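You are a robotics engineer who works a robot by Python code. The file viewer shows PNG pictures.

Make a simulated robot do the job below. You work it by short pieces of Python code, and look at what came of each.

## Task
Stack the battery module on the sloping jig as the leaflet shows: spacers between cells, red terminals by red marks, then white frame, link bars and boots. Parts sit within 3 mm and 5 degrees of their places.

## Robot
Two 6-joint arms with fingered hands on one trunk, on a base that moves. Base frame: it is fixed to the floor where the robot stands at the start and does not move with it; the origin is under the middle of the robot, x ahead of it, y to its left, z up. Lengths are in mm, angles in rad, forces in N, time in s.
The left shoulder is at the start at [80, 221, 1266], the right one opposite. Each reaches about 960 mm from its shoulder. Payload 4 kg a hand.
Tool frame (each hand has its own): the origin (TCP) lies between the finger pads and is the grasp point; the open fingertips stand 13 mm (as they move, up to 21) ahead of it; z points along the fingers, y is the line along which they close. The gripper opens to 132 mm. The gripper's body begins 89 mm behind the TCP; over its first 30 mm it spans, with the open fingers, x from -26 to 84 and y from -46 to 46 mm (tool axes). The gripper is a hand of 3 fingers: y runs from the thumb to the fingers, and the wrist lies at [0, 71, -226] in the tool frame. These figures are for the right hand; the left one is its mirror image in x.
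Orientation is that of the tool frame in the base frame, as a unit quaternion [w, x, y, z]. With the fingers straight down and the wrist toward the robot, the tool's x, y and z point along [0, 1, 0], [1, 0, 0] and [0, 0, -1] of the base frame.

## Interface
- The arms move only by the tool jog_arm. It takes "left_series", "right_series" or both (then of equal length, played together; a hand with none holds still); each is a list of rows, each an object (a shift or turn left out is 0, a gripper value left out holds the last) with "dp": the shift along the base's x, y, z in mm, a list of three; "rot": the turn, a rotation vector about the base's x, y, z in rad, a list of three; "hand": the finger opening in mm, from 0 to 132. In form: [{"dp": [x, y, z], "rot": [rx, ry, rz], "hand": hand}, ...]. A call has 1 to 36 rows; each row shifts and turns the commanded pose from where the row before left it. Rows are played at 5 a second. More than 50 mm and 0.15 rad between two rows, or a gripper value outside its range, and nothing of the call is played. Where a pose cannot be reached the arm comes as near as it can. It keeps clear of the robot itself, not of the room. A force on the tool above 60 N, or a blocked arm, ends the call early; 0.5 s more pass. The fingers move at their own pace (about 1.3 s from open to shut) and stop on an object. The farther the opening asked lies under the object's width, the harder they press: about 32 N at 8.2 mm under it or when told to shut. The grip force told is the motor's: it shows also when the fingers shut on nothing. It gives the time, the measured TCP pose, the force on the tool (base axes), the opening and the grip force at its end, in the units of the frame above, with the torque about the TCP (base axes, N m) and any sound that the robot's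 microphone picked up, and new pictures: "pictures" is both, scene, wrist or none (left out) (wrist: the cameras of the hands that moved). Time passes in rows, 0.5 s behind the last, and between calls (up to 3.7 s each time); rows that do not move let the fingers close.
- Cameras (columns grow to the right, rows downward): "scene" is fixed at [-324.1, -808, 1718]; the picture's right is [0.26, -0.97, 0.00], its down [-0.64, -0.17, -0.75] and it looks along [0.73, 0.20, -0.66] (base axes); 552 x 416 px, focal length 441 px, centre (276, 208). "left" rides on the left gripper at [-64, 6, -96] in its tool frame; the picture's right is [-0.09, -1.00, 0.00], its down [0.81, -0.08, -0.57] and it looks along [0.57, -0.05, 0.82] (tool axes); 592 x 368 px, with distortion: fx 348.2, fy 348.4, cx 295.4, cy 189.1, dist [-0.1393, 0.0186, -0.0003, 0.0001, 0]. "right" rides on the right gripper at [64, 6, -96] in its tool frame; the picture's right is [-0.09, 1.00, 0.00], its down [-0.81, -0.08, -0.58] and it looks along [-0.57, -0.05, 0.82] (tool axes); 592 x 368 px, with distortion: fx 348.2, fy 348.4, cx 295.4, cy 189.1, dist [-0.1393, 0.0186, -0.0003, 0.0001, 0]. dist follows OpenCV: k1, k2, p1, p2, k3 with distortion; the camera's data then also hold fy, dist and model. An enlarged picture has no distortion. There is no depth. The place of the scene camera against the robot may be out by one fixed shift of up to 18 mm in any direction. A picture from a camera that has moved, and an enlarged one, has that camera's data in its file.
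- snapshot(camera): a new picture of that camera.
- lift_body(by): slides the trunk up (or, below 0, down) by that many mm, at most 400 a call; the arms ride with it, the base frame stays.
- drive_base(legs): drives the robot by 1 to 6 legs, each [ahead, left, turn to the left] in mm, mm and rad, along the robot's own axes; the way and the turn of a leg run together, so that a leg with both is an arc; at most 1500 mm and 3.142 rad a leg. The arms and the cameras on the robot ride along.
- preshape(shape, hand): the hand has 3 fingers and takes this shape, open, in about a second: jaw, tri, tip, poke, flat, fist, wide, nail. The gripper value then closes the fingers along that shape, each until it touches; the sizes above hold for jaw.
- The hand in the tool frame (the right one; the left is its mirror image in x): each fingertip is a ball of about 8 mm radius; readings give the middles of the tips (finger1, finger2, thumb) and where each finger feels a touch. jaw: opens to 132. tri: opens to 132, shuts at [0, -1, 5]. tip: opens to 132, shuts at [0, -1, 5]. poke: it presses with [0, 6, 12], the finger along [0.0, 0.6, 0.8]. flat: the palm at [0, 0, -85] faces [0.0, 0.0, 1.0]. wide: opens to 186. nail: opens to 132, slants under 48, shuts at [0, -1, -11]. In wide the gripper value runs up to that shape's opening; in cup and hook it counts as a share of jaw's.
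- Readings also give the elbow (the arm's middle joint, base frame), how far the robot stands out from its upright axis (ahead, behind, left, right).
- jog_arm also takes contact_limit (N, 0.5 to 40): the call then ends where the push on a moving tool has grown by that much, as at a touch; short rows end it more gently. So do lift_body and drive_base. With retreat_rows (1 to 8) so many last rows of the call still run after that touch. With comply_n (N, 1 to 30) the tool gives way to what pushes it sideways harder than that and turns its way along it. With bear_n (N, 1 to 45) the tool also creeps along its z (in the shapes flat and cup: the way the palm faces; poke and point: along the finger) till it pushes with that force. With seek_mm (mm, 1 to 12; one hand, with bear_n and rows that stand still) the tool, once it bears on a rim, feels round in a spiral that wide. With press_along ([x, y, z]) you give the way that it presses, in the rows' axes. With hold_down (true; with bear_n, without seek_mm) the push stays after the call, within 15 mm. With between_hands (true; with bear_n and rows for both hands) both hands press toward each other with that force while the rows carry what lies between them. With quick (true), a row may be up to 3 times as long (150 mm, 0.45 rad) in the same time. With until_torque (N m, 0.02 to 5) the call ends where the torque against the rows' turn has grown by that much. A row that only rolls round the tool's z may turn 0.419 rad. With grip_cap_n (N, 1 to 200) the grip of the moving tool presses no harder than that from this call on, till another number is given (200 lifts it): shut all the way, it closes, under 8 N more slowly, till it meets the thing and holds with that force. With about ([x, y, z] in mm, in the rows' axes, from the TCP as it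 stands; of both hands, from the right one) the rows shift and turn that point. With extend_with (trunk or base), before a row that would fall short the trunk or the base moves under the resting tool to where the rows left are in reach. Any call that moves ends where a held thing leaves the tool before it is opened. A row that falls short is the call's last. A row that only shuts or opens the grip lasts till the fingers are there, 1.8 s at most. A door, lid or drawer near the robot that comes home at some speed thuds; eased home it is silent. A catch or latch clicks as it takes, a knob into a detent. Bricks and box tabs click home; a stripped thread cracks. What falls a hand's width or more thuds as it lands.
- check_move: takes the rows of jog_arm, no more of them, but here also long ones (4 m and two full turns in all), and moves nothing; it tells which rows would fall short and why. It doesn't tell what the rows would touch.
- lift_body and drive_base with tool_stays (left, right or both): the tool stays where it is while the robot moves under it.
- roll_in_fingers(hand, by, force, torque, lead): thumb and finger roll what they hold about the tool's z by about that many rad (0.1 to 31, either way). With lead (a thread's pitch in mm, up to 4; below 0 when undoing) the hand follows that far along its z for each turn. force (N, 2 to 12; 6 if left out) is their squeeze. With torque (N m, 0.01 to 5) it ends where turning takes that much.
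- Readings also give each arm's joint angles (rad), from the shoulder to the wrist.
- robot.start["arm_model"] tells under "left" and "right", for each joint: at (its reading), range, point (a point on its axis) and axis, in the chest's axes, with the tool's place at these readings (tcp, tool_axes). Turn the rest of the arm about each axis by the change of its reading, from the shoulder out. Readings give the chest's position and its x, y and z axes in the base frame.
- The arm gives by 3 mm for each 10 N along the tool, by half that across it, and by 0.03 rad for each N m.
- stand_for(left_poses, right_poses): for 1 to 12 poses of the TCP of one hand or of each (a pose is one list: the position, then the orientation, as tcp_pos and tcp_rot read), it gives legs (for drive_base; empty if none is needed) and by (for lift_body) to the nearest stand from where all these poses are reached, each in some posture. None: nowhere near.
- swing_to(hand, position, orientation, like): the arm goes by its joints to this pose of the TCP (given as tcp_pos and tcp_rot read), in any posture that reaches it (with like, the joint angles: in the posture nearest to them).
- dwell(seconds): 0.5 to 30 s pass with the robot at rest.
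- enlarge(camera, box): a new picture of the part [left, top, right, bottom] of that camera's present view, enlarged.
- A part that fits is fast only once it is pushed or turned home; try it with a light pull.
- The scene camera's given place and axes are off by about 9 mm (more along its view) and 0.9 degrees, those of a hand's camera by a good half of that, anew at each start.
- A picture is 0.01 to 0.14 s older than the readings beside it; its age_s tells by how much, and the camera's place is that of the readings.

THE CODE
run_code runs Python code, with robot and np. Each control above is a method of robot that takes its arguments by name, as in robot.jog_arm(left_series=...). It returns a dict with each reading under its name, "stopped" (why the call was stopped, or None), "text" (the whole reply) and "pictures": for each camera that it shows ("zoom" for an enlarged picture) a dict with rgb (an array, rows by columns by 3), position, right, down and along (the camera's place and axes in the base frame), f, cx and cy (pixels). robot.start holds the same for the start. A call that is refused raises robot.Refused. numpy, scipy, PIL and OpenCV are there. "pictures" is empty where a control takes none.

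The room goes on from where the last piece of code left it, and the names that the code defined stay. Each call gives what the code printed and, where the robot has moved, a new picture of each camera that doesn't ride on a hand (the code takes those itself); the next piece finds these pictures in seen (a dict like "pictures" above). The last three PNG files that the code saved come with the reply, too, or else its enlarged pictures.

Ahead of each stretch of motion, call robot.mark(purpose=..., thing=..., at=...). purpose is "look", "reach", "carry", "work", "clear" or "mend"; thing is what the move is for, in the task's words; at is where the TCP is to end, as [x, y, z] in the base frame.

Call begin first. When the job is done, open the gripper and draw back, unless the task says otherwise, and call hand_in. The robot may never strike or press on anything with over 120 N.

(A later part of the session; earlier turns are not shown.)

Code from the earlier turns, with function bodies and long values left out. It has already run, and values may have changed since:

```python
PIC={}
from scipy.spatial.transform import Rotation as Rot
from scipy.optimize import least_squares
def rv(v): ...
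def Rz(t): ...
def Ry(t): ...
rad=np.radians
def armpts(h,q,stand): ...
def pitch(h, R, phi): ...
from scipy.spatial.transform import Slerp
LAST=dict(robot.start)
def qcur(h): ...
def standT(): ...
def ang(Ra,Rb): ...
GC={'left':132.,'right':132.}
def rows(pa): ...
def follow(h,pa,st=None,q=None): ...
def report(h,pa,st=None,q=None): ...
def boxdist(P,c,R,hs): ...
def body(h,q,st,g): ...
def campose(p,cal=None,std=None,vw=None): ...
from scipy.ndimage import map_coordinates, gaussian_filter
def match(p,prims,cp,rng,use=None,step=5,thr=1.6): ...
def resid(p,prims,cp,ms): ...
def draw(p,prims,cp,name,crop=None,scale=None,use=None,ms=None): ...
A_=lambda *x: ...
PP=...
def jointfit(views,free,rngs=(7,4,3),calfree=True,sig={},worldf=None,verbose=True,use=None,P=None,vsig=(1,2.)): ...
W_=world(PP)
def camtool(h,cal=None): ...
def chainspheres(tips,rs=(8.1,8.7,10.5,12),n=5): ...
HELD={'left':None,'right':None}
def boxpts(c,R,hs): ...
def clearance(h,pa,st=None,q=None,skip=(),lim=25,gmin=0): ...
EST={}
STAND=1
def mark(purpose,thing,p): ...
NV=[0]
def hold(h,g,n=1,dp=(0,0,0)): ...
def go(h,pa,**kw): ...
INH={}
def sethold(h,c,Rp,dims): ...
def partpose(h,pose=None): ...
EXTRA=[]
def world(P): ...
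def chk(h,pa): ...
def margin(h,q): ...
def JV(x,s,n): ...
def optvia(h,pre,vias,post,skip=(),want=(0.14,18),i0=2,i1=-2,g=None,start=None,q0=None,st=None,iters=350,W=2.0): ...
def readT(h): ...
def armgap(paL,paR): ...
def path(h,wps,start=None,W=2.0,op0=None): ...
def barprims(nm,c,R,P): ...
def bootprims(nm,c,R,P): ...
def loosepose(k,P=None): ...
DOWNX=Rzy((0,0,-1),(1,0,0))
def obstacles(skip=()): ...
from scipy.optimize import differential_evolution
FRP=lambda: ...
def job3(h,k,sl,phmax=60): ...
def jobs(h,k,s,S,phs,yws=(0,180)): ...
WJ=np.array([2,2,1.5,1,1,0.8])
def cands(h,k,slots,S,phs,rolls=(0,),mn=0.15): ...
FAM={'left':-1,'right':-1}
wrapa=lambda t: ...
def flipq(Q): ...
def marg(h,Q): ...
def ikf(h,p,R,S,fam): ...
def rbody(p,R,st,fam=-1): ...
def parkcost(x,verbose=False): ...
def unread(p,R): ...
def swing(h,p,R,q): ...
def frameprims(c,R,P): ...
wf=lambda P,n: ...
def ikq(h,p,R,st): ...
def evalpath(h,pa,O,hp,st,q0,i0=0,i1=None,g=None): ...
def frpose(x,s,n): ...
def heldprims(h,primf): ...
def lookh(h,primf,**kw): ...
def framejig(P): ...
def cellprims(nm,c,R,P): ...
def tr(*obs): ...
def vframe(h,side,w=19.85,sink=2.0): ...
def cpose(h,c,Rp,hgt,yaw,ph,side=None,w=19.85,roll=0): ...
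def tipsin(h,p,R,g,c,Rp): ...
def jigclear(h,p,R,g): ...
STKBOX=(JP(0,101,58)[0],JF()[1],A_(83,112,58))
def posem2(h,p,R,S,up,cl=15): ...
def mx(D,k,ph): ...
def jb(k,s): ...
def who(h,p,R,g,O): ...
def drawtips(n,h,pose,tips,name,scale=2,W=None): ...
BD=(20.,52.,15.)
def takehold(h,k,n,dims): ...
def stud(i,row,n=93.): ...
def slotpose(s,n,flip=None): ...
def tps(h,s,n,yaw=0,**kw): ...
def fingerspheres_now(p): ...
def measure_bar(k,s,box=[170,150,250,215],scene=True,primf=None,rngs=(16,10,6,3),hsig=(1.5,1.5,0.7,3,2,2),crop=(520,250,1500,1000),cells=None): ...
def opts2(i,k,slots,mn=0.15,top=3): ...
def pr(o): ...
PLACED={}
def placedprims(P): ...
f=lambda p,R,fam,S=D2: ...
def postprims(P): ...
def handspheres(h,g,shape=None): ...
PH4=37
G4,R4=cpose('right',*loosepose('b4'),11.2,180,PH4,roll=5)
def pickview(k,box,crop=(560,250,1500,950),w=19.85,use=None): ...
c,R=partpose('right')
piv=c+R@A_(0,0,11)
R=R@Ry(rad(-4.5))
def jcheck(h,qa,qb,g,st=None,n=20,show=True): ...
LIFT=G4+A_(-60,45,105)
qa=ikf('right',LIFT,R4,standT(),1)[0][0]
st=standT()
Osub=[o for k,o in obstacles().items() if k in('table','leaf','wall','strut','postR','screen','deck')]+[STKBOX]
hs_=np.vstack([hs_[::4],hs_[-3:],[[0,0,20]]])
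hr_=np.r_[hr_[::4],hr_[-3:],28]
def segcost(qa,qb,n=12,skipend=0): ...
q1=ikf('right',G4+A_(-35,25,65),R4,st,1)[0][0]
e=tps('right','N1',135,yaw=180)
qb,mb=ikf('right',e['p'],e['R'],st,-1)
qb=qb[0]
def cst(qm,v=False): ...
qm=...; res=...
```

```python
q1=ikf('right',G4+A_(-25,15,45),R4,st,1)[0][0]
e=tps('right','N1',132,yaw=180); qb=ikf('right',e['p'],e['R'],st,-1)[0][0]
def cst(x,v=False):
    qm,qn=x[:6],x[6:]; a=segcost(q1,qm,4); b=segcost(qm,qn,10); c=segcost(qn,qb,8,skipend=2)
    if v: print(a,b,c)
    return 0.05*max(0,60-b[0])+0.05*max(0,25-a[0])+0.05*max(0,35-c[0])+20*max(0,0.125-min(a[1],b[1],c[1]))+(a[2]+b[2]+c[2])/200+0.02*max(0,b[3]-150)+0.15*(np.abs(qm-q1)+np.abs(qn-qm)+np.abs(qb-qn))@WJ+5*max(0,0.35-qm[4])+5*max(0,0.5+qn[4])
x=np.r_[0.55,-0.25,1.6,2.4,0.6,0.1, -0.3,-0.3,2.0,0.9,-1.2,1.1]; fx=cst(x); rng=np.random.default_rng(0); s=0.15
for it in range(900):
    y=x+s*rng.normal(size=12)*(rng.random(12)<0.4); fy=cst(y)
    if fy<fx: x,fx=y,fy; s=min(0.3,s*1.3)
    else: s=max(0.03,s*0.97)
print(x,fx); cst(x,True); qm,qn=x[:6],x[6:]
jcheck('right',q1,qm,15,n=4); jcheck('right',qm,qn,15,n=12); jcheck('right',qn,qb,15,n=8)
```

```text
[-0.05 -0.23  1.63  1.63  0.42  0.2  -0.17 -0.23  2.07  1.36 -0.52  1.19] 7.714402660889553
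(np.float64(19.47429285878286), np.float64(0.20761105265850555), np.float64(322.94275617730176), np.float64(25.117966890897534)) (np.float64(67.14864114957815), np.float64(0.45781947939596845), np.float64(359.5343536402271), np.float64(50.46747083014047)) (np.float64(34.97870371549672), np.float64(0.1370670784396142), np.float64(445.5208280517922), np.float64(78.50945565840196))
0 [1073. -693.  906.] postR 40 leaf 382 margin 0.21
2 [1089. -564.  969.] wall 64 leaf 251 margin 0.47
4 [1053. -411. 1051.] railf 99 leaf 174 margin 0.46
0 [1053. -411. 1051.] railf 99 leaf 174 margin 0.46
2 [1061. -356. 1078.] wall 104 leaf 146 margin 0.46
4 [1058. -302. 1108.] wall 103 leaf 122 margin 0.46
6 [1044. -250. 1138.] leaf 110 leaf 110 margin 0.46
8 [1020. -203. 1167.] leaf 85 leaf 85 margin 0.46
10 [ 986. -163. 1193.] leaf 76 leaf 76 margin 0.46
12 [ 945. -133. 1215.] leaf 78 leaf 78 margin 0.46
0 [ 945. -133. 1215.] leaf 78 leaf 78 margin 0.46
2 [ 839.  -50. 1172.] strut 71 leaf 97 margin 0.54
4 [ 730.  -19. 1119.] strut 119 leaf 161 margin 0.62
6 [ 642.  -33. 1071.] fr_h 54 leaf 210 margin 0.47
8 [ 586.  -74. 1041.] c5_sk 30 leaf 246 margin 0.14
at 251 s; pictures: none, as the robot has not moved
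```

```python
def cst(x,v=False):
    qm,qn=x[:6],x[6:]; a=segcost(q1,qm,4); b=segcost(qm,qn,10); c=segcost(qn,qb,8,skipend=2)
    if v: print(a,b,c)
    return 0.05*max(0,95-b[0])+0.05*max(0,19-a[0])+0.05*max(0,35-c[0])+20*max(0,0.125-min(a[1],b[1],c[1]))+(a[2]+b[2]+c[2])/150+0.02*max(0,b[3]-100)+0.12*(np.abs(qm-q1)+np.abs(qn-qm)+np.abs(qb-qn))@WJ+5*max(0,0.4-qm[4])+5*max(0,0.55+qn[4])
x=np.r_[0.3,-0.3,1.6,1.9,0.45,0.2,-0.1,-0.4,2.0,1.3,-0.6,1.2]; fx=cst(x); s=0.1
for it in range(900):
    y=x+s*rng.normal(size=12)*(rng.random(12)<0.4); fy=cst(y)
    if fy<fx: x,fx=y,fy; s=min(0.3,s*1.3)
    else: s=max(0.025,s*0.97)
print(x,fx); cst(x,True); qm,qn=x[:6],x[6:]
jcheck('right',q1,qm,15,n=4); jcheck('right',qm,qn,15,n=12); jcheck('right',qn,qb,15,n=8)
def qw(h,qa,qb,n,st=None,**kw):
    return [dict(p=armpts(h,qa+(qb-qa)*i/n,st or standT())[1],R=armpts(h,qa+(qb-qa)*i/n,st or standT())[2],**kw) for i in range(1,n+1)]
p0,R0=EST['right']
pa=path('right',[dict(p=p0+A_(-1,1,9),v=8),dict(p=G4+A_(-25,15,45),v=24)]+qw('right',q1,qm,4),W=1.8,start=(p0,R0)); report('right',pa); clearance('right',pa,lim=30); print(chk('right',pa)); paR=pa
```

```text
[-0.15 -0.42  1.91  1.67  0.43  0.33 -0.2  -0.33  2.22  1.3  -0.6   1.13] 9.00248236235687
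(np.float64(19.47429285878286), np.float64(0.20761105265850555), np.float64(370.21888798706544), np.float64(34.35515416517591)) (np.float64(95.2427799183404), np.float64(0.270711675983336), np.float64(329.2115197140069), np.float64(46.0582487822715)) (np.float64(34.96143475742262), np.float64(0.13706707843961397), np.float64(413.21423067049335), np.float64(66.45450935351958))
0 [1073. -693.  906.] postR 40 leaf 382 margin 0.21
2 [1064. -541.  983.] wall 89 leaf 245 margin 0.41
4 [ 992. -396. 1098.] railf 119 leaf 189 margin 0.27
0 [ 992. -396. 1098.] railf 119 leaf 189 margin 0.27
2 [1000. -342. 1129.] railf 137 leaf 164 margin 0.29
4 [ 996. -290. 1161.] leaf 142 leaf 142 margin 0.30
6 [ 982. -242. 1191.] leaf 114 leaf 114 margin 0.32
8 [ 960. -201. 1217.] leaf 108 leaf 108 margin 0.33
10 [ 930. -167. 1237.] leaf 110 leaf 110 margin 0.35
12 [ 896. -143. 1250.] leaf 124 leaf 124 margin 0.34
0 [ 896. -143. 1250.] leaf 124 leaf 124 margin 0.34
2 [ 806.  -66. 1192.] strut 105 leaf 135 margin 0.46
4 [ 713.  -35. 1129.] fr_h 116 leaf 179 margin 0.57
6 [ 636.  -42. 1074.] fr_h 54 leaf 216 margin 0.46
8 [ 586.  -74. 1041.] c5_sk 30 leaf 246 margin 0.14
right rows 14 unreach 0 min margin 0.24 at 4 [ 0.66  0.14  1.19  2.62  0.64 -0.25] min q4 0.82 max dq 0.14 elbow z 1201 end [-0.15 -0.42  1.92  1.67  0.43  0.33]
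  hand clear {'table': (0.4, 0.0, 15), 'postR': (12.0, 0.0, 46)}
  part clear {'table': (0.2, 0.0), 'postR': (25.5, 0.0)}
every row is in reach
at 251 s; pictures: scene
```

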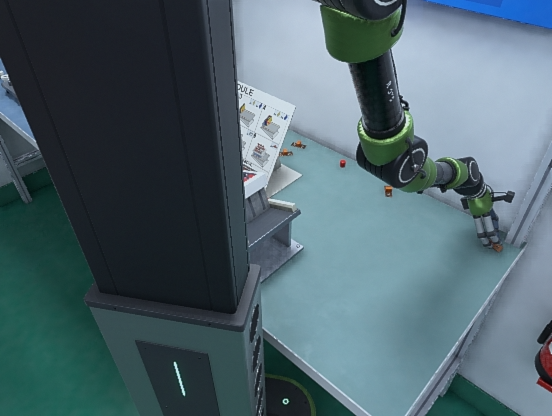

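```python
mark('carry','link bar',tps('right','N1',93,yaw=180)['p'])
r=go('right',paR); assert r['stopped'] is None and r['right_gripper_force']>2
P_,p,R=armpts('right',qn,standT()); r=swing('right',p,R,qn); FAM['right']=-1; print(r['right_gripper_force'],r.get('right_touch'))
assert r['stopped'] is None and r['right_gripper_force']>2 and qcur('right')[4]<0
qs=qcur('right'); W_=qw('right',qs,qb,4)
pa=optvia('right',[],W_[:3],[tps('right','N1',130,yaw=180,v=25),tps('right','N1',113,yaw=180,v=12)],want=(0.13,25),i0=0,i1=-4,iters=200,start=EST['right'],g=18)
report('right',pa); clearance('right',pa,lim=15,gmin=18); print(chk('right',pa)); paR=pa
for x in pa: print(x[0].round(),end=' ')
```

```text
t 255.2 stopped None
  right at [ 993.4 -397.5 1097.9] err [ 1.  -1.2  0.4] [ 0.33 -0.28  0.03] F [ 0.  -0.3  0. ] M [-0.01 -0.02  0.03] open 12.3 grip 8.1 q [-0.14 -0.43  1.92  1.66  0.41  0.35]
  > right_touch: [-, [-9.6, 10.9, 6.1], [-2.7, -8.3, 4.1]]
Traceback (most recent call last):
  File "code174", line 4, in <module>
    P_,p,R=armpts('right',qn,standT()); r=swing('right',p,R,qn); FAM['right']=-1; print(r['right_gripper_force'],r.get('right_touch'))
                                          ~~~~~^^^^^^^^^^^^^^^^
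  File "code138", line 7, in swing
    r=upd(robot.swing_to(hand=h,position=[float(x) for x in pb],orientation=[float(x) for x in qR(Rb)],like=[float(x) for x in(q[0],q[1],0,q[2],q[3],q[4],q[5])]))
          ~~~~~~~~~~~~~~^^^^^^^^^^^^^^^^^^^^^^^^^^^^^^^^^^^^^^^^^^^^^^^^^^^^^^^^^^^^^^^^^^^^^^^^^^^^^^^^^^^^^^^^^^^^^^^^^^^^^^^^^^^^^^^^^^^^^^^^^^^^^^^^^^^^^^^^^
Refused: it found no way there; nothing moved
at 255 s; pictures: scene
```

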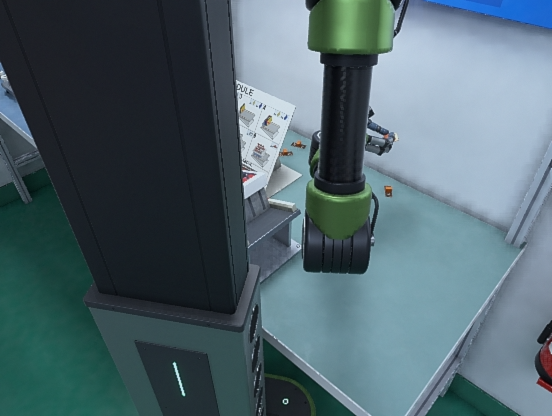

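```python
qc=qcur('right'); print(qc,qn)
P_,p,R=armpts('right',qn,standT()); p0,R0=EST['right']
print(robot.check_move(right_series=rows([(p0,R0,10.5),(p,R,10.5)]))['text'])
print(jcheck('right',qc,qb,15,n=12), segcost(qc,qb,14,2))
```

```text
[-0.14 -0.43  1.92  1.66  0.41  0.35] [-0.2  -0.33  2.22  1.3  -0.6   1.13]
right hand would fall short: row 1 (row 1: joint 4 at its end (1 is at the shoulder); short by 174.0 mm and 0.628 rad; another posture of the arm reaches the last pose; with extend_with the robot looks for a place from which the rows are in reach)
right fingertips at the last pose, as now bent (base frame): [[736.0, -552.0, 1252.0], [729.0, -545.0, 1229.0], [730.0, -528.0, 1256.0]]
0 [ 992. -400. 1099.] railf 121 leaf 193 margin 0.26
2 [ 980. -239. 1129.] leaf 77 leaf 77 margin 0.35
4 [ 905. -104. 1139.] leaf 26 leaf 26 margin 0.44
6 [ 796.  -21. 1123.] strut 66 leaf 109 margin 0.52
8 [ 690.    2. 1090.] fr_h 85 leaf 178 margin 0.61
10 [ 616.  -23. 1056.] fr_h 45 leaf 224 margin 0.52
12 [ 584.  -73. 1040.] c5_sk 30 leaf 247 margin 0.14
(25, 'leaf', 3) (np.float64(-2.503214446883213), np.float64(0.13706707843961397), np.float64(723.8849820076048), np.float64(194.81094889132487))
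at 255 s; pictures: scene
```

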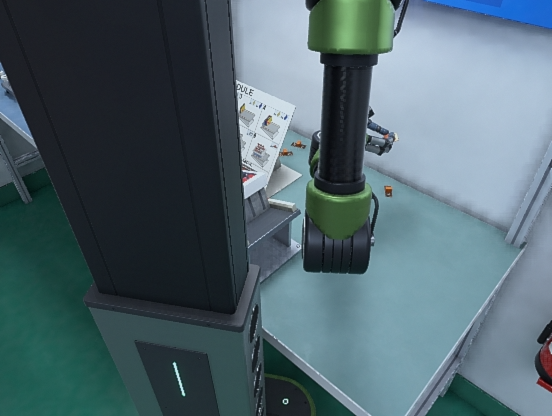

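```python
P_,p,R=armpts('right',qc,standT()); p0,R0=EST['right']; print(p,p0,np.degrees(ang(R,R0)))
def rowsq(h,qs,step=0.125,mm=44):
    """rows along a joint polyline, shifted to start at the present estimate"""
    st=standT(); out=[]; 
    fine=np.vstack([np.linspace(a,b,60,endpoint=False) for a,b in zip(qs[:-1],qs[1:])]+[qs[-1]])
    fine=gaussian_filter(np.vstack([np.repeat(fine[:1],30,0),fine,np.repeat(fine[-1:],30,0)]),(7,0),mode='nearest')
    PR=[armpts(h,q,st)[1:] for q in fine]; s=np.r_[0,np.cumsum([max(np.linalg.norm(a[0]-b[0])/mm,ang(a[1],b[1])/step) for a,b in zip(PR[:-1],PR[1:])])]
    n=int(np.ceil(s[-1]))+2; t=np.cumsum(np.r_[0,0.4,0.8,np.ones(n-4),0.8,0.4]); t*=s[-1]/t[-1]
    Q=np.array([np.interp(t,s,fine[:,j]) for j in range(6)]).T
    return [(*armpts(h,q,st)[1:],GC[h]) for q in Q],Q
qn2=np.array([-0.3,-0.3,2.15,1.35,-0.6,0.9])
pa,Q=rowsq('right',[qc,qn2,qb]); print(len(pa)); print(Q.round(2)); print(robot.check_move(right_series=rows(pa))['text'])
print(jcheck('right',qc,qn2,15,n=6),jcheck('right',qn2,qb,15,n=8))
```

```text
[ 991.91 -400.14 1099.43] [ 992.96 -397.03 1097.76] 0.5066465704737013
28
[[-0.14 -0.43  1.92  1.66  0.41  0.35]
 [-0.14 -0.42  1.93  1.65  0.37  0.37]
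 [-0.15 -0.41  1.95  1.62  0.3   0.41]
 [-0.17 -0.4   1.97  1.6   0.21  0.46]
 [-0.18 -0.39  1.99  1.57  0.11  0.51]
 [-0.2  -0.38  2.01  1.54  0.02  0.56]
 [-0.21 -0.37  2.03  1.51 -0.08  0.62]
 [-0.23 -0.35  2.05  1.48 -0.18  0.67]
 [-0.25 -0.34  2.08  1.45 -0.28  0.72]
 [-0.26 -0.33  2.1   1.42 -0.38  0.78]
 [-0.28 -0.31  2.12  1.38 -0.48  0.83]
 [-0.31 -0.29  2.12  1.35 -0.58  0.88]
 [-0.34 -0.27  2.11  1.3  -0.67  0.91]
 [-0.38 -0.25  2.1   1.26 -0.76  0.93]
 [-0.41 -0.23  2.07  1.22 -0.84  0.95]
 [-0.45 -0.2   2.05  1.17 -0.93  0.97]
 [-0.49 -0.18  2.03  1.13 -1.01  0.99]
 [-0.53 -0.15  2.    1.08 -1.09  1.01]
 [-0.57 -0.12  1.98  1.04 -1.17  1.03]
 [-0.6  -0.1   1.95  0.99 -1.26  1.05]
 [-0.64 -0.07  1.92  0.94 -1.34  1.07]
 [-0.68 -0.05  1.9   0.9  -1.43  1.09]
 [-0.72 -0.02  1.87  0.85 -1.51  1.1 ]
 [-0.76  0.    1.85  0.81 -1.6   1.12]
 [-0.8   0.03  1.82  0.76 -1.68  1.14]
 [-0.84  0.06  1.79  0.71 -1.77  1.16]
 [-0.87  0.08  1.77  0.67 -1.84  1.18]
 [-0.89  0.09  1.76  0.66 -1.87  1.19]]
every row is in reach
right fingertips at the last pose, as now bent (base frame): [[496.0, -322.0, 1040.0], [502.0, -346.0, 1031.0], [473.0, -331.0, 1034.0]]
0 [ 992. -400. 1099.] railf 121 leaf 193 margin 0.26
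2 [ 991. -281. 1157.] leaf 130 leaf 130 margin 0.31
4 [ 947. -179. 1208.] leaf 89 leaf 89 margin 0.35
6 [ 873. -108. 1241.] leaf 122 leaf 122 margin 0.39
0 [ 873. -108. 1241.] leaf 122 leaf 122 margin 0.39
2 [ 778.  -41. 1189.] strut 116 leaf 155 margin 0.49
4 [ 688.  -19. 1128.] fr_h 113 leaf 198 margin 0.58
6 [ 621.  -36. 1073.] fr_h 56 leaf 228 margin 0.45
8 [ 584.  -73. 1040.] c5_sk 30 leaf 247 margin 0.14
(89, 'leaf', 4) (30, 'c5_sk', 8)
at 255 s; pictures: scene
```

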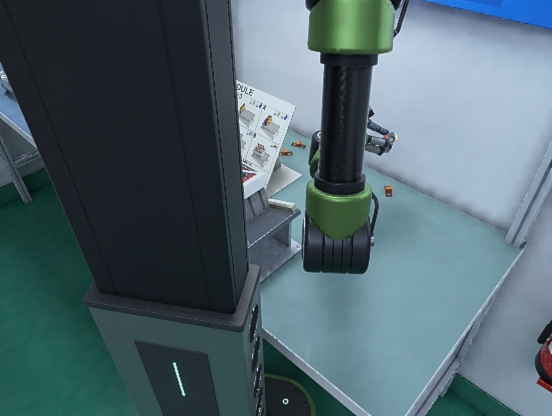

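```python
def extra(qend,qx,n=5): return [(*armpts('right',qend+(qx-qend)*i/n,standT())[1:],10.5) for i in range(1,n+1)]
qx=np.array([-0.6,0.1,1.6,-0.6,-1.3,0.6])
print('normal only:',robot.check_move(right_series=rows(pa+extra(qb,qx)))['text'].split('\n')[0])
qx=np.array([-0.89,0.09,1.76,0.66,-1.87,3.6])
print('flipped only:',robot.check_move(right_series=rows(pa+extra(qb,qx,7)))['text'].split('\n')[0])
```

```text
normal only: every row is in reach
flipped only: right hand would fall short: row 33, 34 (row 33: joint 6 at its end (1 is at the shoulder); short by 23.0 mm and 0.244 rad; another posture of the arm reaches the last pose; with extend_with the robot looks for a place from which the rows are in reach)
at 255 s; pictures: scene
```

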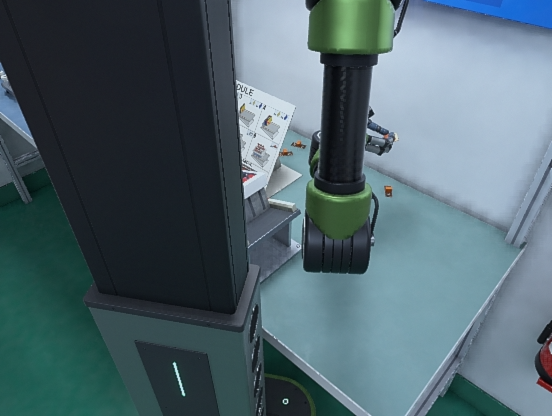

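```python
def anchor(pa,start,end,i0):
    dp0=start[0]-pa[0][0]; dR0=start[1]@pa[0][1].T; dp1=end[0]-pa[-1][0]; dR1=end[1]@pa[-1][1].T; sl=Slerp([0,1],Rot.from_matrix([dR0,dR1])); n=len(pa)-1; out=[]
    for i,(p,R,g) in enumerate(pa):
        t=np.clip((i-i0)/(n-i0),0,1); out.append((p+dp0*(1-t)+dp1*t,sl(t).as_matrix()@R,g))
    return out
e=tps('right','N1',130,yaw=180); pb=anchor(pa,EST['right'],(e['p'],e['R']),12)[:-1]
pb+=[(tps('right','N1',n_,yaw=180)['p'],e['R'],10.5) for n_ in(127,119,114.5,113)]
print(robot.check_move(right_series=rows(pb+extra(qb,np.array([-0.6,0.1,1.6,-0.6,-1.3,0.6]),4)))['text'].split('\n')[0])
print([np.round(np.linalg.norm(a[0]-b[0])) for a,b in zip(pb[:-1],pb[1:])]); clearance('right',pb[14:],q=Q[14],lim=20,gmin=18)
r=go('right',pb); FAM['right']=-1; print(r['right_fingertips'])
```

```text
every row is in reach
[np.float64(14.0), np.float64(29.0), np.float64(37.0), np.float64(37.0), np.float64(36.0), np.float64(36.0), np.float64(36.0), np.float64(35.0), np.float64(35.0), np.float64(34.0), np.float64(33.0), np.float64(33.0), np.float64(32.0), np.float64(32.0), np.float64(32.0), np.float64(31.0), np.float64(30.0), np.float64(28.0), np.float64(27.0), np.float64(25.0), np.float64(24.0), np.float64(22.0), np.float64(20.0), np.float64(19.0), np.float64(17.0), np.float64(12.0), np.float64(8.0), np.float64(8.0), np.float64(5.0), np.float64(2.0)]
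  hand clear {'c5_sk': (19.0, 16.0, 15), 'c4_sr': (19.6, 16.0, 15), 'fr_s-1': (17.3, 16.0, 30), 'fr_h': (16.7, 16.0, 18)}
  part clear {'c3_sr': (18.9, 16.0), 'c5_sk': (12.4, 16.0), 'c4_sr': (12.4, 16.0), 'c1_sk': (18.9, 16.0), 'b5': (19.1, 16.0)}
t 261.8 stopped None
  right at [ 585.   -81.  1021.5] err [-0.8 -0.6 -1.2] [ 0.15  0.31 -0.25] F [ 0.3 -1.1 -0.8] M [ 0.01 -0.    0.05] open 13.2 grip 8.8 q [-0.88  0.04  1.76  0.65 -1.83  1.16]
  > right_touch: [-, [-9.2, 10.5, 5.4], [-2.0, -9.6, 4.1]]
[[11.8, 9.4, 3.3], [-12.8, 15.7, 5.0], [0.2, -15.3, 4.2]]
at 262 s; pictures: scene
```

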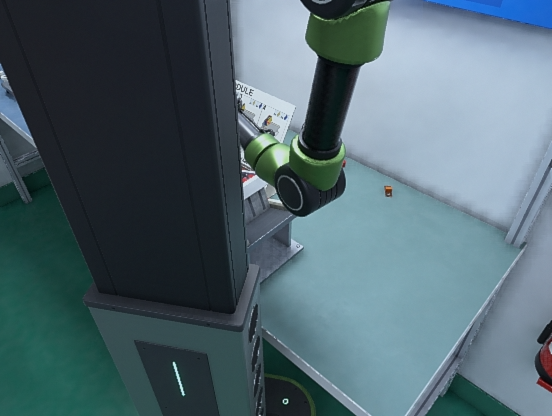

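```python
def hzoom(h,X,half,name,occ=None):
    """enlarged picture of a hand camera round the bench point X"""
    t,R=readT(h); oc,Rc=camtool(h); v=(X-(t+R@oc))@(R@Rc); x,y=v[:2]/v[2]; k=1-0.1393*(x*x+y*y); u,w=295.4+348.2*x*k,189.1+348.4*y*k
    hw,hh=half,half*368/592; u=np.clip(u,hw,592-hw); w=np.clip(w,hh,368-hh)
    z=dict(robot.enlarge(camera=h,box=[int(u-hw),int(w-hh),int(u+hw),int(w+hh)])['pictures']['zoom']); z['rgb']=np.asarray(z['rgb']).astype(np.uint8)
    z.update(scale=2,cam=h,view=name,stand=STAND,tips=np.array(LAST[h+'_fingertips'])); PIC[name]=z; return name
useS=lambda q:(q[0]=='c' and '_' in q and q.split('_')[1][0] in 'wgut') or q.startswith('fr_')
def handocc(h):
    t,R=EST[h]; C,r=chainspheres(np.array(LAST[h+'_fingertips']),n=4); C=np.vstack([C,[[0,0,-120.]]]); r=np.r_[r,44]
    return {'hocc%d'%i:(t+R@c,R,np.full(3,x*0.95),'occ') for i,(c,x) in enumerate(zip(C,r))}
def measure2(k,s,primf=None,left=True,hsig=(1.5,1.5,0.8,3,3,2),crop=(520,250,1500,1000),rngs=(16,10,6,3),x0=None):
    primf=primf or (lambda c,R,P:(barprims if k[0]=='b' else bootprims)(k,c,R,P))
    n=lookh('right',primf,use=lambda q:q[0]=='c' and '_' in q and q.split('_')[1][0] in 'wgu',rngs=(24,12,6,3)); vs=[n]
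    HO=handocc('right'); fo=lambda P:HO
    if left:
        NV[0]+=1; m=hzoom('left',slotpose(s,100.)[0],62,'lz%d'%NV[0]); f=heldprims('right',primf); EXTRA.extend([f,fo])
        try: jointfit([m],[],rngs=(12,6,3),calfree=False,use=useS,vsig=(1.5,2))
        finally: EXTRA.remove(f); EXTRA.remove(fo)
        vs.append(m)
    pv=lambda c,R,P:primf(c,R,P)
    c0,R0=partpose('right'); dims=INH['right'][2]; top=A_(0,0,11.); piv=c0+R0@top; W0=world(PP); isheld=lambda q:q==k or q.startswith(k+'_')
    def pose(x): R=R0@rv(rad(x[3:])); return piv+R0@x[:3]-R@top,R
    x=np.zeros(6) if x0 is None else A_(*x0); xp=x.copy(); cps={q:campose(PIC[q]) for q in vs}
    for rng in rngs:
        MS={q:match(PIC[q],{**W0,**(HO if q!=n else {}),**primf(*pose(x),PP)},cps[q],rng*(1 if q==n else 0.5),isheld,step=2.5) for q in vs}; cc=max(1.,rng/4)
        def res(x,raw=False):
            pr=primf(*pose(x),PP); e=[resid(PIC[q],pr,cps[q],MS[q]) for q in vs]
            if raw: return e
            e=np.concatenate(e); return np.r_[np.sign(e)*cc*np.sqrt(np.log1p((e/cc)**2))/1.6,(x-xp)/np.array(hsig)]
        x=least_squares(res,x,method='lm').x
    print('fit',[(len(e),round(float(np.median(np.abs(e))),2)) for e in res(x,True) if len(e)],x.round(2)); sethold('right',*pose(x),dims)
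    c,R=partpose('right'); c0,R0=slotpose(s,93.); d=(c-c0)@R0; rr=Rot.from_matrix(R0.T@R).as_rotvec()
    if abs(rr[2])>2: rr=Rot.from_matrix(R0.T@R@Rz(np.pi)).as_rotvec()
    if k[0]=='k': zz=R0.T@R[:,2]; rr=A_(-zz[1],zz[0],0)
    print('OFF slot: x %.2f s %.2f height %.2f'%(d[0],-d[1],d[2]),'rot',np.degrees(rr).round(2))
    W={**{q:v for q,v in world(PP).items() if not(q[0] in'cse' and '_' not in q)},**primf(c,R,PP)}
    draw(PIC[n],W,campose(PIC[n]),n,crop,1.15)
    if left: draw(PIC[m],{**world(PP),**primf(c,R,PP)},campose(PIC[m]),m,scale=2,use=lambda q:isheld(q) or useS(q))
    return n
n=measure2('b4','N1')
```

```text
r72 160 med 0.66 [-0.02 -0.11  0.14 -1.82 -0.19  0.3 ]
{}
r72 tool seen [ 584.6  -81.7 1023.7] vs est [-0.7 -1.   1.7] [ 0.02  0.32 -0.17]
lz73 184 med 0.27 [-0.01  1.17  0.24 -1.64 -0.49  0.3 ]
{}
fit [(105, 1.02), (51, 0.8)] [ 0.04 -0.54 -1.47  1.75  1.89 -1.26]
OFF slot: x -1.05 s 1.38 height 18.98 rot [-1.73 -1.53 -1.3 ]
at 262 s; pictures: r72.png, lz73.png
```

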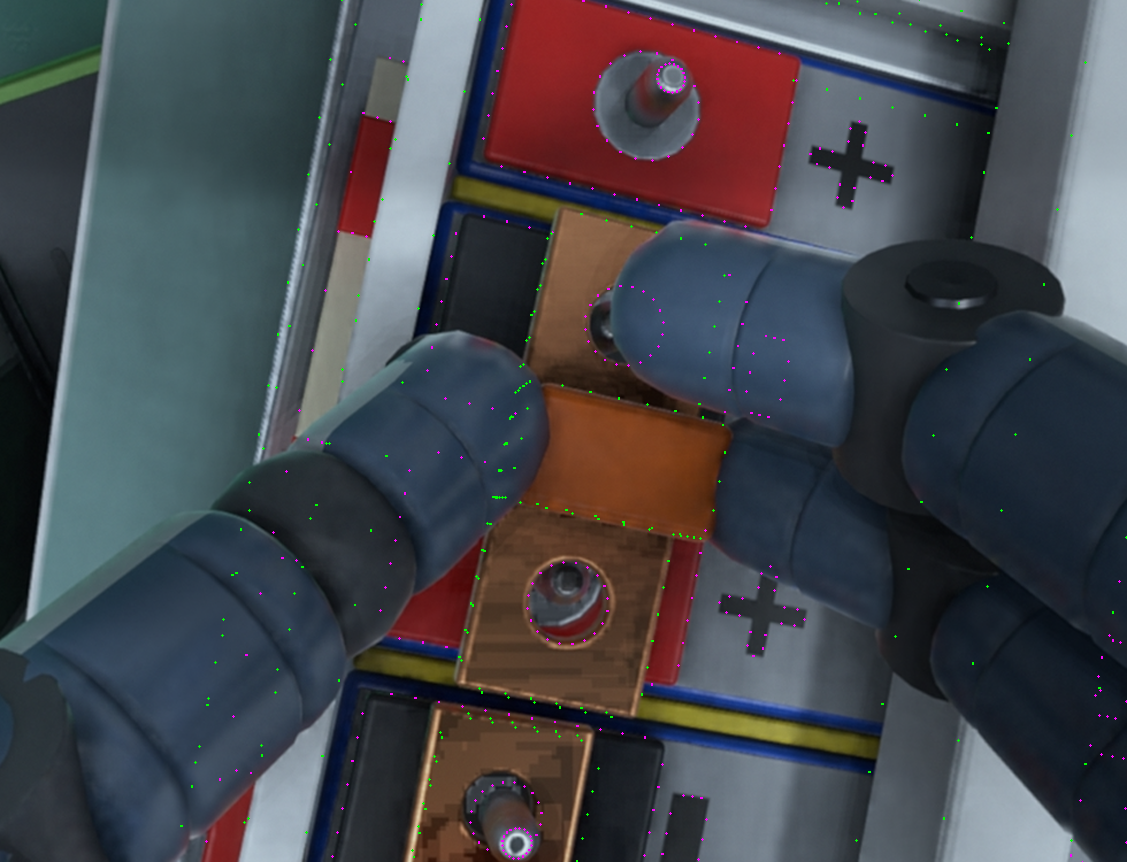

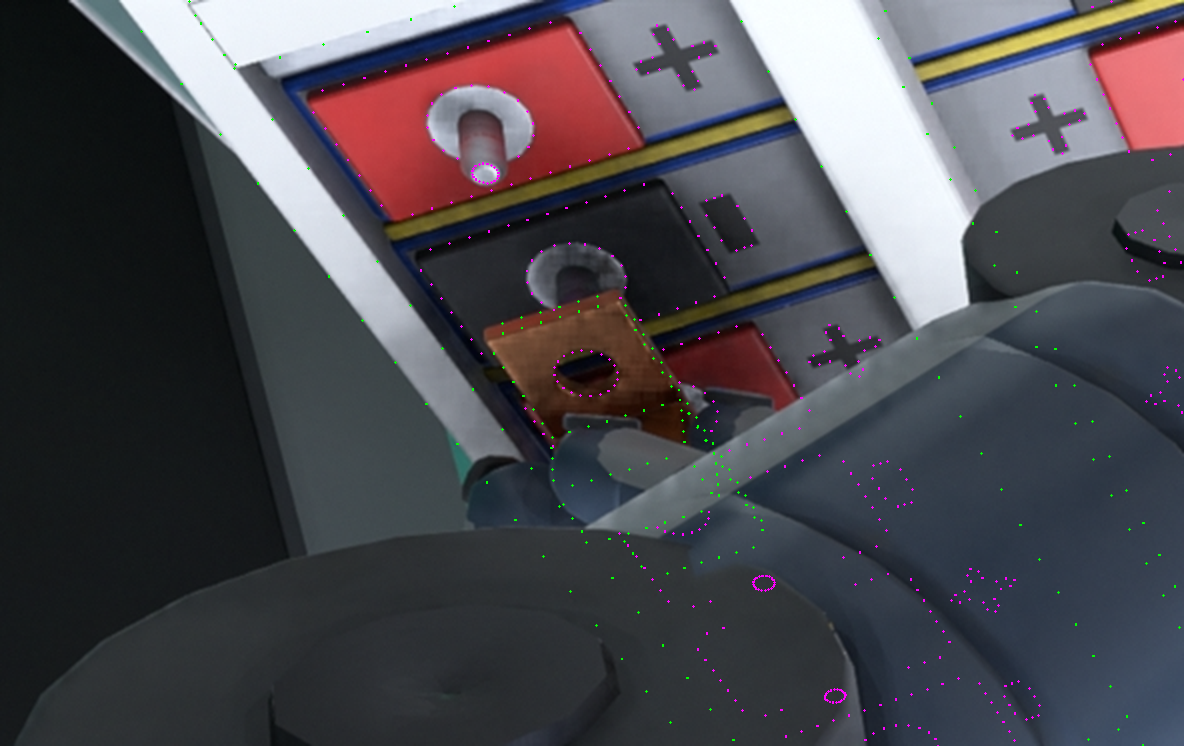

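```python
def seat(s,yaw,n0=107.5,end=92.2,lim=3):
    pa=path('right',[tps('right',s,n0,yaw,v=3.5,w=0.025),tps('right',s,101,yaw,v=3.5),tps('right',s,end,yaw,v=3.5)],W=0.8,start=EST['right']); report('right',pa)
    r=go('right',pa,contact_limit=lim); print(r['right_fingertips']); return r
r=seat('N1',180); n=measure2('b4','N1')
```

```text
right rows 8 unreach 0 min margin 0.16 at 0 [-0.88  0.05  1.76  0.65 -1.84  1.16] min q4 1.73 max dq 0.02 elbow z 1201 end [-0.85  0.02  1.73  0.68 -1.8   1.08]
t 264.4 stopped stopped in row 8 (right hand): the force on the tool changed by as much as was asked; the commanded pose now lies on the row's line, as far along as the tool got
  right at [ 588.5  -86.7 1004.8] err [ 2.5  1.2 -0.2] [ 0.16 -0.08 -0.07] F [-0.5  1.2  0.4] M [ 0.   -0.02  0.01] open 12.5 grip 9.1 q [-0.85  0.02  1.74  0.68 -1.79  1.08]
  > right_touch: [-, [-9.8, 8.7, 4.4], [-2.0, -8.8, 4.0]]
[[12.9, 8.1, 3.0], [-11.9, 15.2, 4.6], [0.2, -15.3, 4.2]]
r74 169 med 0.68 [-2.04 -0.25  0.34 -2.01 -0.36  0.44]
{}
r74 tool seen [ 586.6  -86.7 1006.3] vs est [-1.9  0.   1.5] [-0.12 -0.1   0.01]
lz75 167 med 0.32 [-0.12  1.09  0.35 -1.45 -0.39  0.26]
{}
fit [(99, 0.71), (57, 0.54)] [-0.48  0.24 -0.12 -0.81 -1.02 -0.39]
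OFF slot: x 0.94 s -0.65 height 0.71 rot [ 0.85  0.86 -0.52]
at 264 s; pictures: scene, r74.png, lz75.png
```

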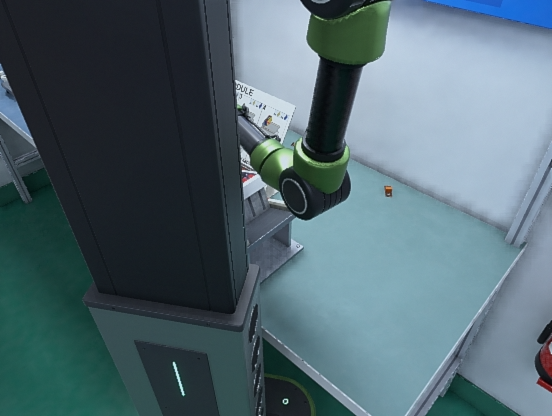

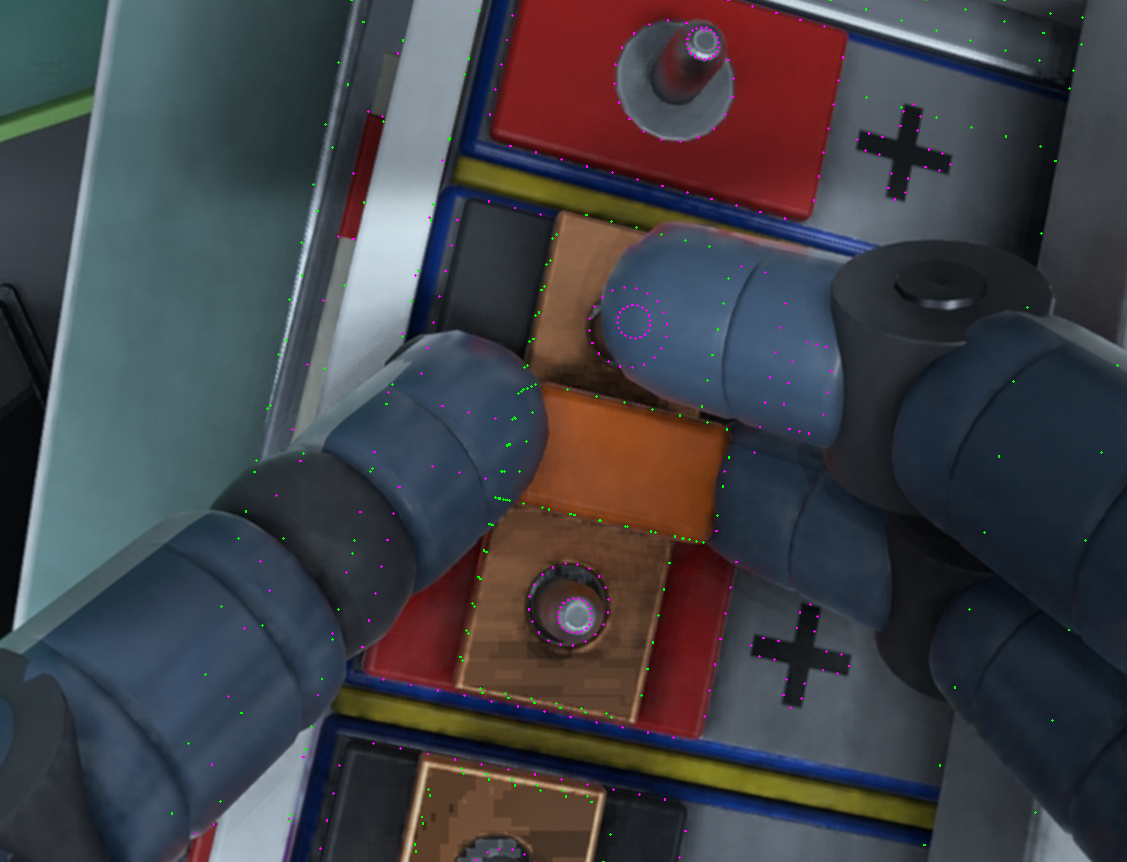

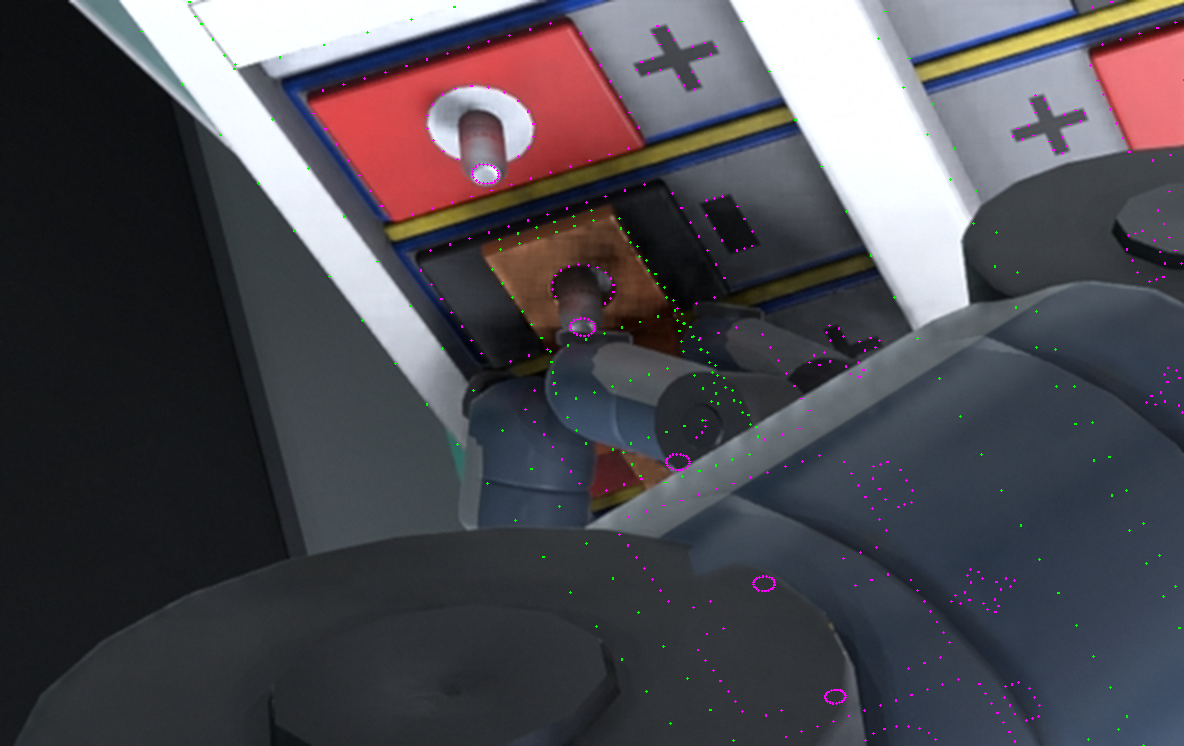

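```python
ST_=standT()
for s in('F1','F2','F3'):
    print(s,[(ph,f(*cpose('right',*slotpose(s,93),11,180,ph),-1,ST_)[1],f(*cpose('right',*slotpose(s,125),11,180,ph),-1,ST_)[1],jigclear('right',*cpose('right',*slotpose(s,93),11,180,ph),17)[1]) for ph in(-28,-31,-34,-37)])
def optq(h,qa,qb,nv,g,want=(0.14,30),skip=(),ends=(1,1),iters=500,init=None,st=None,seed=0,special={}):
    st=st or standT(); OO=obstacles(skip); names=[k for k in('table','leaf','wall','strut','postR','screen','deck','railf','railn') if k in OO]; O=[OO[k] for k in names]+[STKBOX]
    hs,hr=handspheres(h,g); hs=np.vstack([hs[::3],hs[-3:]]); hr=np.r_[hr[::3],hr[-3:]]
    if HELD[h]: hs=np.vstack([hs,HELD[h][0]+HELD[h][1]@A_(0,14,-3),HELD[h][0]-HELD[h][1]@A_(0,14,3)]); hr=np.r_[hr,14,14]
    def clr(q):
        P,p,R=armpts(h,q,st); c=np.vstack([hs@R.T+p]+[P[2]*(1-f_)+P[4]*f_ for f_ in np.linspace(0,1,7)]); r=np.r_[hr,72,60,55,50,48,48,55]
        return np.array([(boxdist(c,*o)-r).min() for o in O]),p
    ca,pa_=clr(qa); cb,pb_=clr(qb)
    def cost(x,v=False):
        qs=np.vstack([qa,x.reshape(-1,6),qb]); Q=np.vstack([np.linspace(a,b,6,endpoint=False) for a,b in zip(qs[:-1],qs[1:])]+[qb]); pen=0; ps=[]; worst=999
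        for q in Q:
            c,p=clr(q); ps.append(p); need=np.minimum(want[1],np.minimum(ca+0.3*np.linalg.norm(p-pa_),cb+0.3*np.linalg.norm(p-pb_))); pen=max(pen,(need-c).max())
        m=marg(h,Q); mm=min(want[0],m[0],m[-1]); ln=np.linalg.norm(np.diff(ps,axis=0),axis=1).sum(); jl=np.linalg.norm(np.diff(qs,axis=0)*WJ,axis=1).sum()
        if v: print('optq short of clearance %.1f margin %.2f length %.0f joints %.1f'%(pen,m.min(),ln,jl))
        return 0.15*pen+25*max(0,mm-m.min())+ln/300+0.4*jl
    x=np.linspace(qa,qb,nv+2)[1:-1].ravel() if init is None else np.array(init).ravel(); fx=cost(x); rng=np.random.default_rng(seed); s=0.15
    for it in range(iters):
        y=x+s*rng.normal(size=len(x))*(rng.random(len(x))<0.35); fy=cost(y)
        if fy<fx: x,fx=y,fy; s=min(0.3,s*1.3)
        else: s=max(0.02,s*0.97)
    cost(x,True); return list(x.reshape(-1,6))
def qof(p,R,st=None): return ikf('right',p,R,st or standT(),-1)[0][0]
def viaw(qs,st=None,n=2,**kw): return sum([qw('right',a,b,n,st,**kw) for a,b in zip(qs[:-1],qs[1:])],[])
PH3=-31; G3_,R3_=cpose('right',*loosepose('b3'),11.2,180,PH3)
HELD['right']=None; PLACED['b4']='N1'
p0,R0=EST['right']; up=p0+JV(0,0,32); hv=G3_+A_(0,0,45)
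qa,qb=qof(up,R0),qof(hv,R3_); vs=optq('right',qa,qb,2,24)
pa=path('right',[dict(p=p0+JV(0,0,7),v=7),dict(p=up,v=22)]+viaw([qa]+vs+[qb],w=0.14,v=45)+[dict(p=G3_+A_(0,0,20),R=R3_,v=14)],W=1.6,start=(p0,R0),op0=24.)
pa=[(p0,R0,10.5),(p0+JV(0,0,0.5),R0,22.),(p0+JV(0,0,0.8),R0,22.)]+[(p,R,22. if i<3 else 24.) for i,(p,R,g) in enumerate(pa[1:])]
report('right',pa); clearance('right',pa[4:],lim=20); print(chk('right',pa),armgap(hold('left',30),pa)); paR=pa
for x in pa: print(x[0].round(),end=' ')
```

```text
F1 [(-28, 0.24, 0.18, 0.7), (-31, 0.28, 0.21, 0.7), (-34, 0.31, 0.25, 0.7), (-37, 0.35, 0.29, 0.7)]
F2 [(-28, 0.19, 0.13, 0.8), (-31, 0.23, 0.17, 0.8), (-34, 0.27, 0.21, 0.8), (-37, 0.32, 0.25, 0.8)]
F3 [(-28, 0.15, 0.08, 1.1), (-31, 0.19, 0.12, 1.1), (-34, 0.24, 0.16, 1.1), (-37, 0.29, 0.21, 1.1)]
optq short of clearance 37.2 margin 0.15 length 690 joints 3.4
right rows 25 unreach 0 min margin 0.16 at 5 [-0.84  0.06  1.77  0.67 -1.85  1.1 ] min q4 1.15 max dq 0.16 elbow z 1202 end [ 0.25  0.16  1.15 -0.62 -0.96 -1.11]
  hand clear {'c3': (18.4, 4.5, 30), 'c3_tk': (17.8, 4.5, 30), 'c3_sk': (15.3, 4.0, 30), 's1': (17.7, 4.5, 30), 'c5': (17.3, 5.0, 35), 'c5_tr': (16.4, 4.5, 31), 'c5_sr': (9.4, 4.5, 35), 'c5_tk': (17.5, 0.0, 30), 'c5_sk': (16.9, 0.0, 15), 'c5_gm': (19.5, 0.0, 15), 's2': (17.7, 5.0, 35), 'c4': (18.9, 5.0, 35), 'c4_tr': (17.3, 0.0, 30), 'c4_sr': (17.6, 0.0, 30), 'c4_tk': (18.4, 5.0, 36), 'c4_sk': (15.1, 4.5, 37), 'b3_g': (10.7, 21.0, 30), 'fr_s1': (8.3, 5.0, 35), 'fr_s-1': (12.4, 0.0, 30), 'fr_h': (2.7, 3.0, 30), 'b4': (16.0, 0.0, 30), 'b4_g': (5.8, 0.0, 15), 'leaf': (-13.4, 9.0, 8), 'strut': (13.6, 7.5, 5)}
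every row is in reach 106
[ 587.  -87. 1006.] [ 587.  -86. 1007.] [ 587.  -86. 1007.] [ 587.  -86. 1008.] [ 587.  -82. 1018.] [ 596.  -75. 1031.] [ 630.  -68. 1030.] [ 673.  -62. 1023.] [ 715.  -57. 1016.] [ 758.  -60. 1011.] [ 801.  -69. 1005.] [842. -79. 999.] [880. -98. 991.] [ 915. -123.  982.] [ 949. -148.  972.] [ 983. -174.  962.] [1009. -206.  953.] [1028. -243.  942.] [1047. -280.  932.] [1066. -316.  922.] [1081. -341.  915.] [1092. -356.  911.] [1102. -370.  906.] [1106. -377.  897.] [1106. -378.  885.] [1106. -377.  881.]
at 264 s; pictures: scene
```

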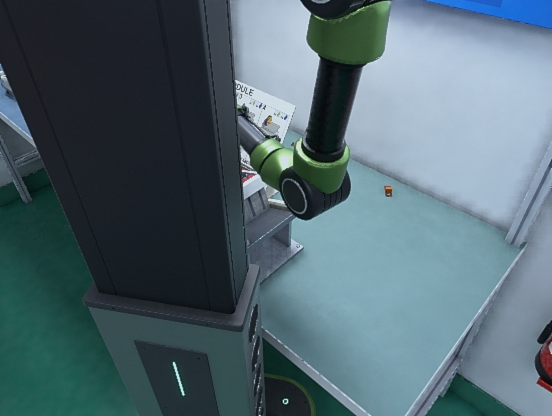

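```python
def slerp(Ra,Rb,t): return Slerp([0,1],Rot.from_matrix([Ra,Rb]))(t).as_matrix()
def release_path(vias,post,g2=24.,g1=22.,g0=None,want=(0.14,35),iters=200,i1=-4,lift=32):
    p0,R0=EST['right']; g0=GC['right'] if g0 is None else g0
    pa=optvia('right',[dict(p=p0+JV(0,0,7),v=7),dict(p=p0+JV(0,0,lift),v=22)],vias,post,want=want,i0=5,i1=i1,iters=iters,start=(p0,R0),W=1.6,g=g2)
    pa=[(p0,R0,g0),(p0+JV(0,0,0.5),R0,g1),(p0+JV(0,0,0.8),R0,g1)]+[(p,R,g1 if i<3 else g2) for i,(p,R,g) in enumerate(pa[1:])]
    report('right',pa); clearance('right',pa[6:],lim=22,q=follow('right',pa)[6]); print(chk('right',pa),armgap(hold('left',30),pa)); print(' '.join(str(x[0].round()) for x in pa)); return pa
paR=release_path([dict(p=A_(700,-150,1110),R=slerp(R0,R3_,0.3),w=0.14),dict(p=A_(930,-300,1020),R=slerp(R0,R3_,0.7),w=0.14)],[dict(p=G3_+A_(-8,0,45),R=R3_,w=0.14),dict(p=G3_+A_(0,0,20),R=R3_,v=14)])
```

```text
opt (np.float64(0.14119905619896644), np.float64(37.02413963162392)) [[ 14.  -2.  30.  45.  -3.   4.]
 [ 22.   9. -40.   9. -14.  12.]]
right rows 27 unreach 0 min margin 0.14 at 6 [-0.82 -0.01  1.9   0.63 -1.87  1.01] min q4 1.15 max dq 0.20 elbow z 1199 end [ 0.25  0.16  1.15 -0.62 -0.96 -1.11]
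  hand clear {'b3': (21.8, 21.0, 30), 'b3_g': (10.7, 21.0, 30), 'table': (21.8, 21.0, 30)}
every row is in reach 104
[ 587.  -87. 1006.] [ 587.  -86. 1007.] [ 587.  -86. 1007.] [ 587.  -86. 1008.] [ 587.  -82. 1018.] [ 591.  -80. 1036.] [ 607.  -87. 1052.] [ 626.  -99. 1068.] [ 645. -111. 1084.] [ 664. -122. 1099.] [ 683. -134. 1115.] [ 703. -146. 1130.] [ 726. -160. 1130.] [ 755. -176. 1112.] [ 784. -193. 1093.] [ 812. -210. 1073.] [ 841. -226. 1054.] [ 870. -243. 1034.] [ 899. -260. 1015.] [ 928. -277.  996.] [ 958. -294.  977.] [ 990. -313.  960.] [1023. -333.  944.] [1056. -352.  927.] [1086. -370.  911.] [1101. -377.  897.] [1105. -377.  885.] [1106. -377.  881.]
at 264 s; pictures: scene
```

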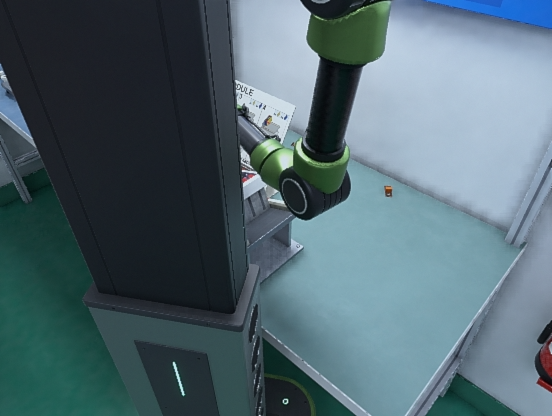

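```python
mark('reach','link bar',G3_); r=go('right',paR)
n=pickview('b3',[355,160,421,210])
m=hzoom('left',slotpose('N1',100.)[0],62,'lzA'); jointfit([m],[],rngs=(12,6,3),calfree=False,use=useS,vsig=(1.5,2)); draw(PIC[m],world(PP),campose(PIC[m]),m,scale=1.6,use=lambda q:q[:2] in PLACED)
```

```text
t 270.9 stopped None
  right at [1106.7 -377.5  878.3] err [ 0.5 -0.  -2.6] [ 0.04  0.4  -0.06] F [ 0.1 -0.8  0.3] M [0.   0.01 0.01] open 24.3 grip 0.0 q [ 0.25  0.16  1.15 -0.62 -0.96 -1.11]
r76 78 med 0.80 [ 0.26 -0.57 -1.19 -0.59 -0.16  1.15]
{}
r76 tool seen [1107.1 -377.3  880.4] vs est [0.7 0.2 1.1] [-0.04  0.26 -0.07]
tips [[-16.7, 0.9, 30.8], [-8.2, 20.3, 42.0], [17.5, 0.8, 30.7]]
lzA 187 med 0.38 [-0.41  1.4   1.35 -1.47 -0.31  0.7 ]
{}
at 271 s; pictures: scene, r76.png, sb.png, lzA.png
```

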